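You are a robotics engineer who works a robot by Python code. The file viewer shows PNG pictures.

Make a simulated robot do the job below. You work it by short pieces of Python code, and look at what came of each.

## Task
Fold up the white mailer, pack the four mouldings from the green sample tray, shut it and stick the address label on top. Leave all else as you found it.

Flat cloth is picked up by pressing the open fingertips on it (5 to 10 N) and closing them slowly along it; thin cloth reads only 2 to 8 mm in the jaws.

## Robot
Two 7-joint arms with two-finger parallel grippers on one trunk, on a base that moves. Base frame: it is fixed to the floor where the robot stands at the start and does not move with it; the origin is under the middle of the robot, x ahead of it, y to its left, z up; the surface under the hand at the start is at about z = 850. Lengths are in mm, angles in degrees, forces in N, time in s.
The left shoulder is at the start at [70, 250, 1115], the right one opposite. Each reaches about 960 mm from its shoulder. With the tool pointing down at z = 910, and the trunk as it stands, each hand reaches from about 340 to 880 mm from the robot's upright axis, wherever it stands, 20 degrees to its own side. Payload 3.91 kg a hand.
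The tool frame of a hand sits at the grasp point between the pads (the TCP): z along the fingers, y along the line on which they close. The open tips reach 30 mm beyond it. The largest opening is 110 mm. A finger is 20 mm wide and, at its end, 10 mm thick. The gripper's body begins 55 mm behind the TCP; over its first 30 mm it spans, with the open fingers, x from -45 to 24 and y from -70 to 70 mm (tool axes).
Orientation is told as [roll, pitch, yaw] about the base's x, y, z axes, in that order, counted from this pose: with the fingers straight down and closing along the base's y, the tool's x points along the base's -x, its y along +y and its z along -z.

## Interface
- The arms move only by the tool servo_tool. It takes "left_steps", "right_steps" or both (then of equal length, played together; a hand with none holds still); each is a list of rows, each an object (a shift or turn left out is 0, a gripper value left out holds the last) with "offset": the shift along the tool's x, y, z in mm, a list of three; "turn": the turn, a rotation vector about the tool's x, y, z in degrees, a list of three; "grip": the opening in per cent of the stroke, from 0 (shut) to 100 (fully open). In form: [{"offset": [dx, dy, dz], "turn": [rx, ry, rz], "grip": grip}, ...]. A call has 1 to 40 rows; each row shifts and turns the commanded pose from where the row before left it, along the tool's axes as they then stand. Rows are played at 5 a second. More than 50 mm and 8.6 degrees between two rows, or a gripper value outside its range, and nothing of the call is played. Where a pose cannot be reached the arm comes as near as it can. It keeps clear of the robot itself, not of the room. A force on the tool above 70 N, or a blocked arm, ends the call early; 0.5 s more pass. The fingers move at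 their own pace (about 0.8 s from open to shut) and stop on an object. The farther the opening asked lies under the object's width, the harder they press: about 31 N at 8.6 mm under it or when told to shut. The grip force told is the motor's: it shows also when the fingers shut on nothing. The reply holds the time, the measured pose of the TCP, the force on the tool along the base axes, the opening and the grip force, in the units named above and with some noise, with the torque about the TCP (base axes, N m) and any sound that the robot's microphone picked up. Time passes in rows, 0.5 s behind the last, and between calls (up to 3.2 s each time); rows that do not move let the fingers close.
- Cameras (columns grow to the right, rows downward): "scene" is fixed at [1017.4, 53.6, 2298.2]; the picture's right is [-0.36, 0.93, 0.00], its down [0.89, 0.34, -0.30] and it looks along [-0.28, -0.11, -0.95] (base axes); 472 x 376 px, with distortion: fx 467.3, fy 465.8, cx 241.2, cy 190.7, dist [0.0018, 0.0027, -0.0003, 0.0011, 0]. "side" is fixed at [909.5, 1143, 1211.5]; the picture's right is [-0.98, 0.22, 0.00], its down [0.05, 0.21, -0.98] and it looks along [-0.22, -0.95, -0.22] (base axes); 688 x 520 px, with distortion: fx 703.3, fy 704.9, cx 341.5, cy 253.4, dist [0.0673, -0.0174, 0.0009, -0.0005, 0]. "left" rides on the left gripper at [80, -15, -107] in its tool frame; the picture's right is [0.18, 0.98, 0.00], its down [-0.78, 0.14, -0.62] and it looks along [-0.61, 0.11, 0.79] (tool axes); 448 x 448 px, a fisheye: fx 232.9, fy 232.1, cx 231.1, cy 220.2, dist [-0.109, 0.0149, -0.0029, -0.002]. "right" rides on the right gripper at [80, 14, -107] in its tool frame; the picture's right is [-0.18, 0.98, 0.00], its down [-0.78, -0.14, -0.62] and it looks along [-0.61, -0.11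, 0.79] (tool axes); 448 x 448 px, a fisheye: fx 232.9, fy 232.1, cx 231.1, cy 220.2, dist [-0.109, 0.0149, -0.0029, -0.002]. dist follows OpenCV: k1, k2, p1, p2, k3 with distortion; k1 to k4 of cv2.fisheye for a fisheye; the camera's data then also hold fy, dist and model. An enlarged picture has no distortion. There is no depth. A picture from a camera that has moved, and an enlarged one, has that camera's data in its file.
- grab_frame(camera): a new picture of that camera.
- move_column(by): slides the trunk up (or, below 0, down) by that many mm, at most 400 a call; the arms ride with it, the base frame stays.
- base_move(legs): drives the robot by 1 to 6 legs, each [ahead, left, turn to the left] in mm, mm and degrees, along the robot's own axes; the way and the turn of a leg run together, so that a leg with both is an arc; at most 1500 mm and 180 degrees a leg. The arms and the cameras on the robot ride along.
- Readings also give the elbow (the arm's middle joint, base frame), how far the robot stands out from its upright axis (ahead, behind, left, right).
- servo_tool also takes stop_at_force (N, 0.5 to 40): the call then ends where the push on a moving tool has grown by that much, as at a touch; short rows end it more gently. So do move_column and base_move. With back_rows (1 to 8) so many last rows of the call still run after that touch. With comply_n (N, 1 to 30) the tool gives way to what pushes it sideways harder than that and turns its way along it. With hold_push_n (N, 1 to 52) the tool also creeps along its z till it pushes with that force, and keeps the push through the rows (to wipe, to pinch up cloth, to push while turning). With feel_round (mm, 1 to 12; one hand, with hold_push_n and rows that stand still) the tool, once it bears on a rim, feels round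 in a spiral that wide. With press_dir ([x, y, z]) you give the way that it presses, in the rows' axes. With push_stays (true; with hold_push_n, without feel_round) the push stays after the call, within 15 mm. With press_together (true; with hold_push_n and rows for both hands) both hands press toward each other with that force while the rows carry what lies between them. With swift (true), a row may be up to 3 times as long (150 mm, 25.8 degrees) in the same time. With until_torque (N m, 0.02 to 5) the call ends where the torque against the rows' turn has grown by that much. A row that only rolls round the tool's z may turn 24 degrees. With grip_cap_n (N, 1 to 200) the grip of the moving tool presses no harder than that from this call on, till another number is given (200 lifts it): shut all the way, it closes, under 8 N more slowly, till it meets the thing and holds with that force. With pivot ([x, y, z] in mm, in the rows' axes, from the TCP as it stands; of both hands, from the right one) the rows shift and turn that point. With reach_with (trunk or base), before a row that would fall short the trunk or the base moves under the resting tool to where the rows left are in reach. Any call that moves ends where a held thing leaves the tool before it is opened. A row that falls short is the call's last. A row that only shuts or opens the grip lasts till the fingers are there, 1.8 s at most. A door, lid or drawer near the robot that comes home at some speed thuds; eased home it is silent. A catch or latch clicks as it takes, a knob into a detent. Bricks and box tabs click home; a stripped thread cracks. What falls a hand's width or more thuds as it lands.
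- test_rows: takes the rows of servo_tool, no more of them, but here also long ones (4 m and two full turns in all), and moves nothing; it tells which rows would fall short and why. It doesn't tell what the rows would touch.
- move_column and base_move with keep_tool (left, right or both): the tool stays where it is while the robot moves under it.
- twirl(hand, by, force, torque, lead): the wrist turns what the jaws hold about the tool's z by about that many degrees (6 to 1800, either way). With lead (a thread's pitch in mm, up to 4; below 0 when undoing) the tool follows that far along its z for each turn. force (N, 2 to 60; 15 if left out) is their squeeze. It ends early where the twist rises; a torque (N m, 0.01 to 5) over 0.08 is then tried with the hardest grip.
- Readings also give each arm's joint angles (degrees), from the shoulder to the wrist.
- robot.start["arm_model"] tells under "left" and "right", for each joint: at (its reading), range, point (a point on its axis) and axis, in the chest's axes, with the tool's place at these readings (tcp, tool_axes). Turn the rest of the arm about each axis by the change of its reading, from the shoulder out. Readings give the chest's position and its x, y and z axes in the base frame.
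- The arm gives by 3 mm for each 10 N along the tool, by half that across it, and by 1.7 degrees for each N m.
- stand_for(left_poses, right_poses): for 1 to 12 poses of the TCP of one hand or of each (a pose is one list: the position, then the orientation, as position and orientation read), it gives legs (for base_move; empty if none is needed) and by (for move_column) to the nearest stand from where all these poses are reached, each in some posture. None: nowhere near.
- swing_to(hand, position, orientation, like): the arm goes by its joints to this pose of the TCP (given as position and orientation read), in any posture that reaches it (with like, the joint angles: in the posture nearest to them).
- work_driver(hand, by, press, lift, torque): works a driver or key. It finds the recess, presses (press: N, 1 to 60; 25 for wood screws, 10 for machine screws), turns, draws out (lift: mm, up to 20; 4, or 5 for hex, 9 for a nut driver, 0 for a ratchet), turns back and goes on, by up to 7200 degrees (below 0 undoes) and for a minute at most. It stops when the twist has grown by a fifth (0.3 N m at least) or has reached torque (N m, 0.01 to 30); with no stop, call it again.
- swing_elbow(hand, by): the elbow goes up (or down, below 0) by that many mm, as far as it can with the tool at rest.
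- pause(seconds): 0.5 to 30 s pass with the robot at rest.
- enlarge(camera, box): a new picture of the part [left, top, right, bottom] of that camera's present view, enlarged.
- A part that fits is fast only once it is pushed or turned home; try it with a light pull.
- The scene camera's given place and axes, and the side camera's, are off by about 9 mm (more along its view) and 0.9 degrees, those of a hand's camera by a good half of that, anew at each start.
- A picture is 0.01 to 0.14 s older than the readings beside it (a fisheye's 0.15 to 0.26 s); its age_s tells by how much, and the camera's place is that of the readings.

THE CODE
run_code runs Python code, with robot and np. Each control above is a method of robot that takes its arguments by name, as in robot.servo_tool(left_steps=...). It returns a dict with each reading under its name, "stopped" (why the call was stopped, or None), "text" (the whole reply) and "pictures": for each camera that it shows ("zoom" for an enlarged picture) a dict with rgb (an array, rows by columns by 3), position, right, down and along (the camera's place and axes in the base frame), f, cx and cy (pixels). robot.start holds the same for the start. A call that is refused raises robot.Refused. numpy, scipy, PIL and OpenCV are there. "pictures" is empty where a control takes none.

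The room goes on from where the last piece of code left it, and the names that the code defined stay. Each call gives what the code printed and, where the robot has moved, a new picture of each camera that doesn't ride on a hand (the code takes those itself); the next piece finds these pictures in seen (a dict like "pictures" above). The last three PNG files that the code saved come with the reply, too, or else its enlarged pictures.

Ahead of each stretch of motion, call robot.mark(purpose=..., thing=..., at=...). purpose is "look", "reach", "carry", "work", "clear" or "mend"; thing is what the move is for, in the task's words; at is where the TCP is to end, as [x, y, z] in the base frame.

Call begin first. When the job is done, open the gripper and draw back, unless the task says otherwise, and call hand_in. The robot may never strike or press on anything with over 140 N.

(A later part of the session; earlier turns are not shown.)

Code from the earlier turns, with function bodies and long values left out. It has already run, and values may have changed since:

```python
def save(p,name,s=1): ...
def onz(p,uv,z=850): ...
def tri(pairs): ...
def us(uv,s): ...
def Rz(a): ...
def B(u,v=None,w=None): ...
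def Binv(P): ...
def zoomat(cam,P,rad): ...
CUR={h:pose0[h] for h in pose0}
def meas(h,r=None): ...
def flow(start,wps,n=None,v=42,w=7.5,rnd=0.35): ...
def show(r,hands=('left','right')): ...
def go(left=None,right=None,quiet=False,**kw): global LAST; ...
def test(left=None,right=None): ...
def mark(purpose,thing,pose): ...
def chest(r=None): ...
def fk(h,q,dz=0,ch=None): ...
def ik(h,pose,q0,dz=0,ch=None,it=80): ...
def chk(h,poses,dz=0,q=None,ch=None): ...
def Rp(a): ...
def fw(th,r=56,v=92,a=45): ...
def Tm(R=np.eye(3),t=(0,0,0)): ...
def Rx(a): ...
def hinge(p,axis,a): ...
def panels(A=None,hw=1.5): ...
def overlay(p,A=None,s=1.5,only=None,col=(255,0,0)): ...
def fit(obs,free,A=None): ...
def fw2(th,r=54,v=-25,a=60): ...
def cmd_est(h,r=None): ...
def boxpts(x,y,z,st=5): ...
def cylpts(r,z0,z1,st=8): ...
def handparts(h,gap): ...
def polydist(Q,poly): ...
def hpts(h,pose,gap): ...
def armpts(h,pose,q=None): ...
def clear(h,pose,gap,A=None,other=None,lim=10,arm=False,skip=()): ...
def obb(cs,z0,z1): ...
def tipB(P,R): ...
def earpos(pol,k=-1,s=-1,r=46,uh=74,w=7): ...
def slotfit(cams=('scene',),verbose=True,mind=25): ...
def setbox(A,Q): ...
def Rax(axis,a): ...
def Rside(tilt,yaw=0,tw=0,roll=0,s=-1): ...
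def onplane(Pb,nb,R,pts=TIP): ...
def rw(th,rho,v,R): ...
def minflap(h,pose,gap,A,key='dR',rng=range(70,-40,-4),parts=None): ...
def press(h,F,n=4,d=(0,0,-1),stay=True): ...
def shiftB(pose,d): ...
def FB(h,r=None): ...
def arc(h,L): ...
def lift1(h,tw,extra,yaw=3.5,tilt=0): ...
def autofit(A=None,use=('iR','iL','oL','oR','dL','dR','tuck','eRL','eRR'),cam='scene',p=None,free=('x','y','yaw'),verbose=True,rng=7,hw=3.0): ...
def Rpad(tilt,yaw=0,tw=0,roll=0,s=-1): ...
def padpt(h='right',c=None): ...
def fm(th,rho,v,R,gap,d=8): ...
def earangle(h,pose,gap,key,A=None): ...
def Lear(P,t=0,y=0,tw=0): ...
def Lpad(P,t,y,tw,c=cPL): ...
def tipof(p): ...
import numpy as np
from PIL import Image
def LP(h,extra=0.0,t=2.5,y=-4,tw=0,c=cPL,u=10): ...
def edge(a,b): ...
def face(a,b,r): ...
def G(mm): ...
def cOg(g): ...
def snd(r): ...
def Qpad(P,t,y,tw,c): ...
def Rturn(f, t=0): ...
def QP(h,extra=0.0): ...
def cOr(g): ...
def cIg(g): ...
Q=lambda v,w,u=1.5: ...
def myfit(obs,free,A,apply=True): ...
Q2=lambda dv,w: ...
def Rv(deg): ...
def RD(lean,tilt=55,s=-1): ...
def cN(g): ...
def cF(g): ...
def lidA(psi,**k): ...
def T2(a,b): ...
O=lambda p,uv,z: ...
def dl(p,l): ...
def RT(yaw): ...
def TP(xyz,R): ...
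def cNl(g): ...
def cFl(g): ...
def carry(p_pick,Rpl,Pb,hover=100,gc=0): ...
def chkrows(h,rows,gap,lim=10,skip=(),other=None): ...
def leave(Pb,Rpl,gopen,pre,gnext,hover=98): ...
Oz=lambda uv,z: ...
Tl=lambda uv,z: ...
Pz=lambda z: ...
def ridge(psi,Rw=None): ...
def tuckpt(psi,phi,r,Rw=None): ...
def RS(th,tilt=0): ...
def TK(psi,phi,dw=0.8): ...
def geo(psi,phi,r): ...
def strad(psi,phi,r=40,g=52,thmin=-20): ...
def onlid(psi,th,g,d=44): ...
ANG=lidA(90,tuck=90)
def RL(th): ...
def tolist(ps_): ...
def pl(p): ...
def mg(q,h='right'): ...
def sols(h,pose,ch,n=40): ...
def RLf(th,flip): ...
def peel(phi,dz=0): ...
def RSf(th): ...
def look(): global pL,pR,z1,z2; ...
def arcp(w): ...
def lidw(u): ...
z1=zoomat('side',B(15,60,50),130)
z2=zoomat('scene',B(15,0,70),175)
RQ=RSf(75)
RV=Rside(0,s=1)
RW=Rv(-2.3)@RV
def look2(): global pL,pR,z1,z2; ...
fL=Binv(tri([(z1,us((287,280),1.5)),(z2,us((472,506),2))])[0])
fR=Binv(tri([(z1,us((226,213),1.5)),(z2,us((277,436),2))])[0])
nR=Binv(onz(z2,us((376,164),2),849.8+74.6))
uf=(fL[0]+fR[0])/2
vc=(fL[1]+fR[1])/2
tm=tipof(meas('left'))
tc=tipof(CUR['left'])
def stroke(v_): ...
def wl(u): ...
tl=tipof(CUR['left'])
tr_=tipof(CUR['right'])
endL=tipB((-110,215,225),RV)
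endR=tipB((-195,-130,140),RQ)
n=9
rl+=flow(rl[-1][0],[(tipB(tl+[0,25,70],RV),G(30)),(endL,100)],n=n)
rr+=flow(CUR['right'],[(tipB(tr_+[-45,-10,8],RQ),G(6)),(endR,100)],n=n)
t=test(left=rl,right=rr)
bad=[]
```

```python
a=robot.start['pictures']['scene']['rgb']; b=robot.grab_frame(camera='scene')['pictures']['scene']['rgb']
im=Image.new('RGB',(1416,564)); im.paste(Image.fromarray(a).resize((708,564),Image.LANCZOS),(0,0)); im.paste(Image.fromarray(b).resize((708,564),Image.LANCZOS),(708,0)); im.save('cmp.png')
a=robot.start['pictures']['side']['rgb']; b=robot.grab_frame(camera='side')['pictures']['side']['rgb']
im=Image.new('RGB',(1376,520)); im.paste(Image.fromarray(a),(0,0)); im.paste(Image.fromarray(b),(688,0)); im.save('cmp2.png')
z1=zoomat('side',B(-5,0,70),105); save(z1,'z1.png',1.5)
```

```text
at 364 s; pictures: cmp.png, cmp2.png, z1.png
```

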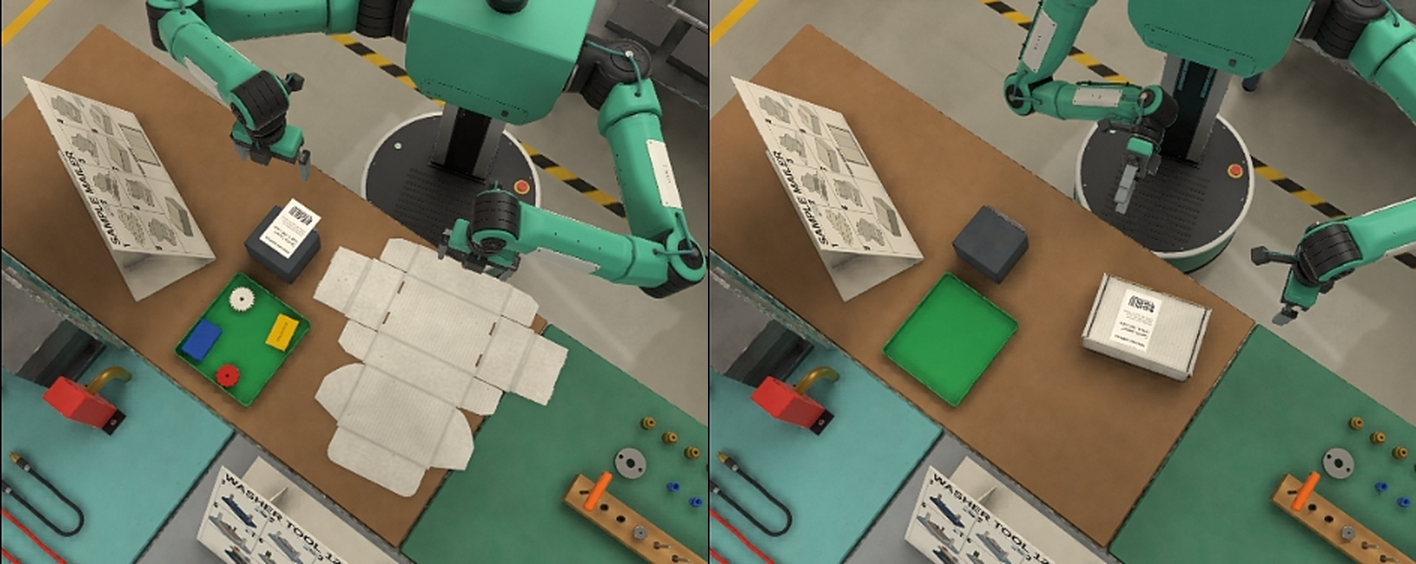

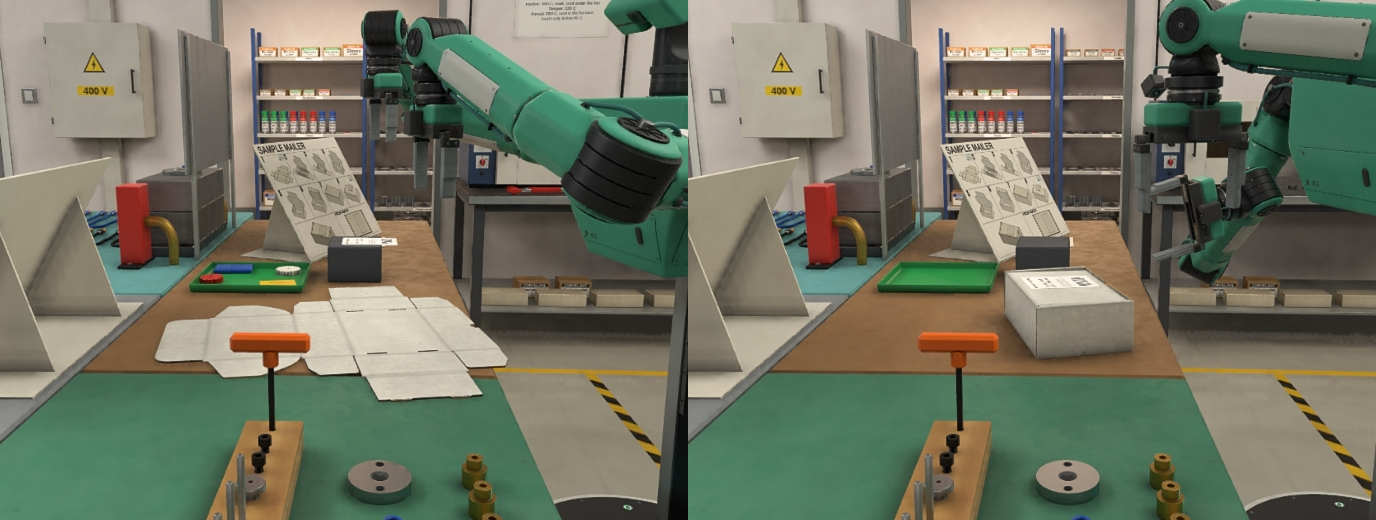

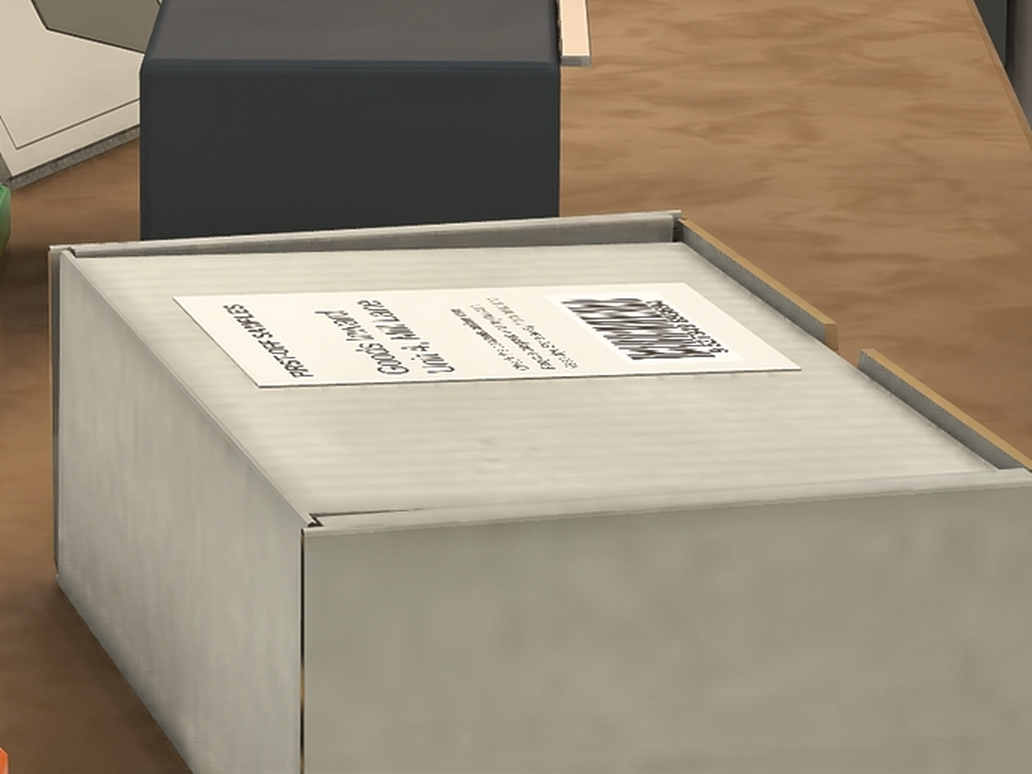

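Request:
hand_in()

```text
Handed in.
```

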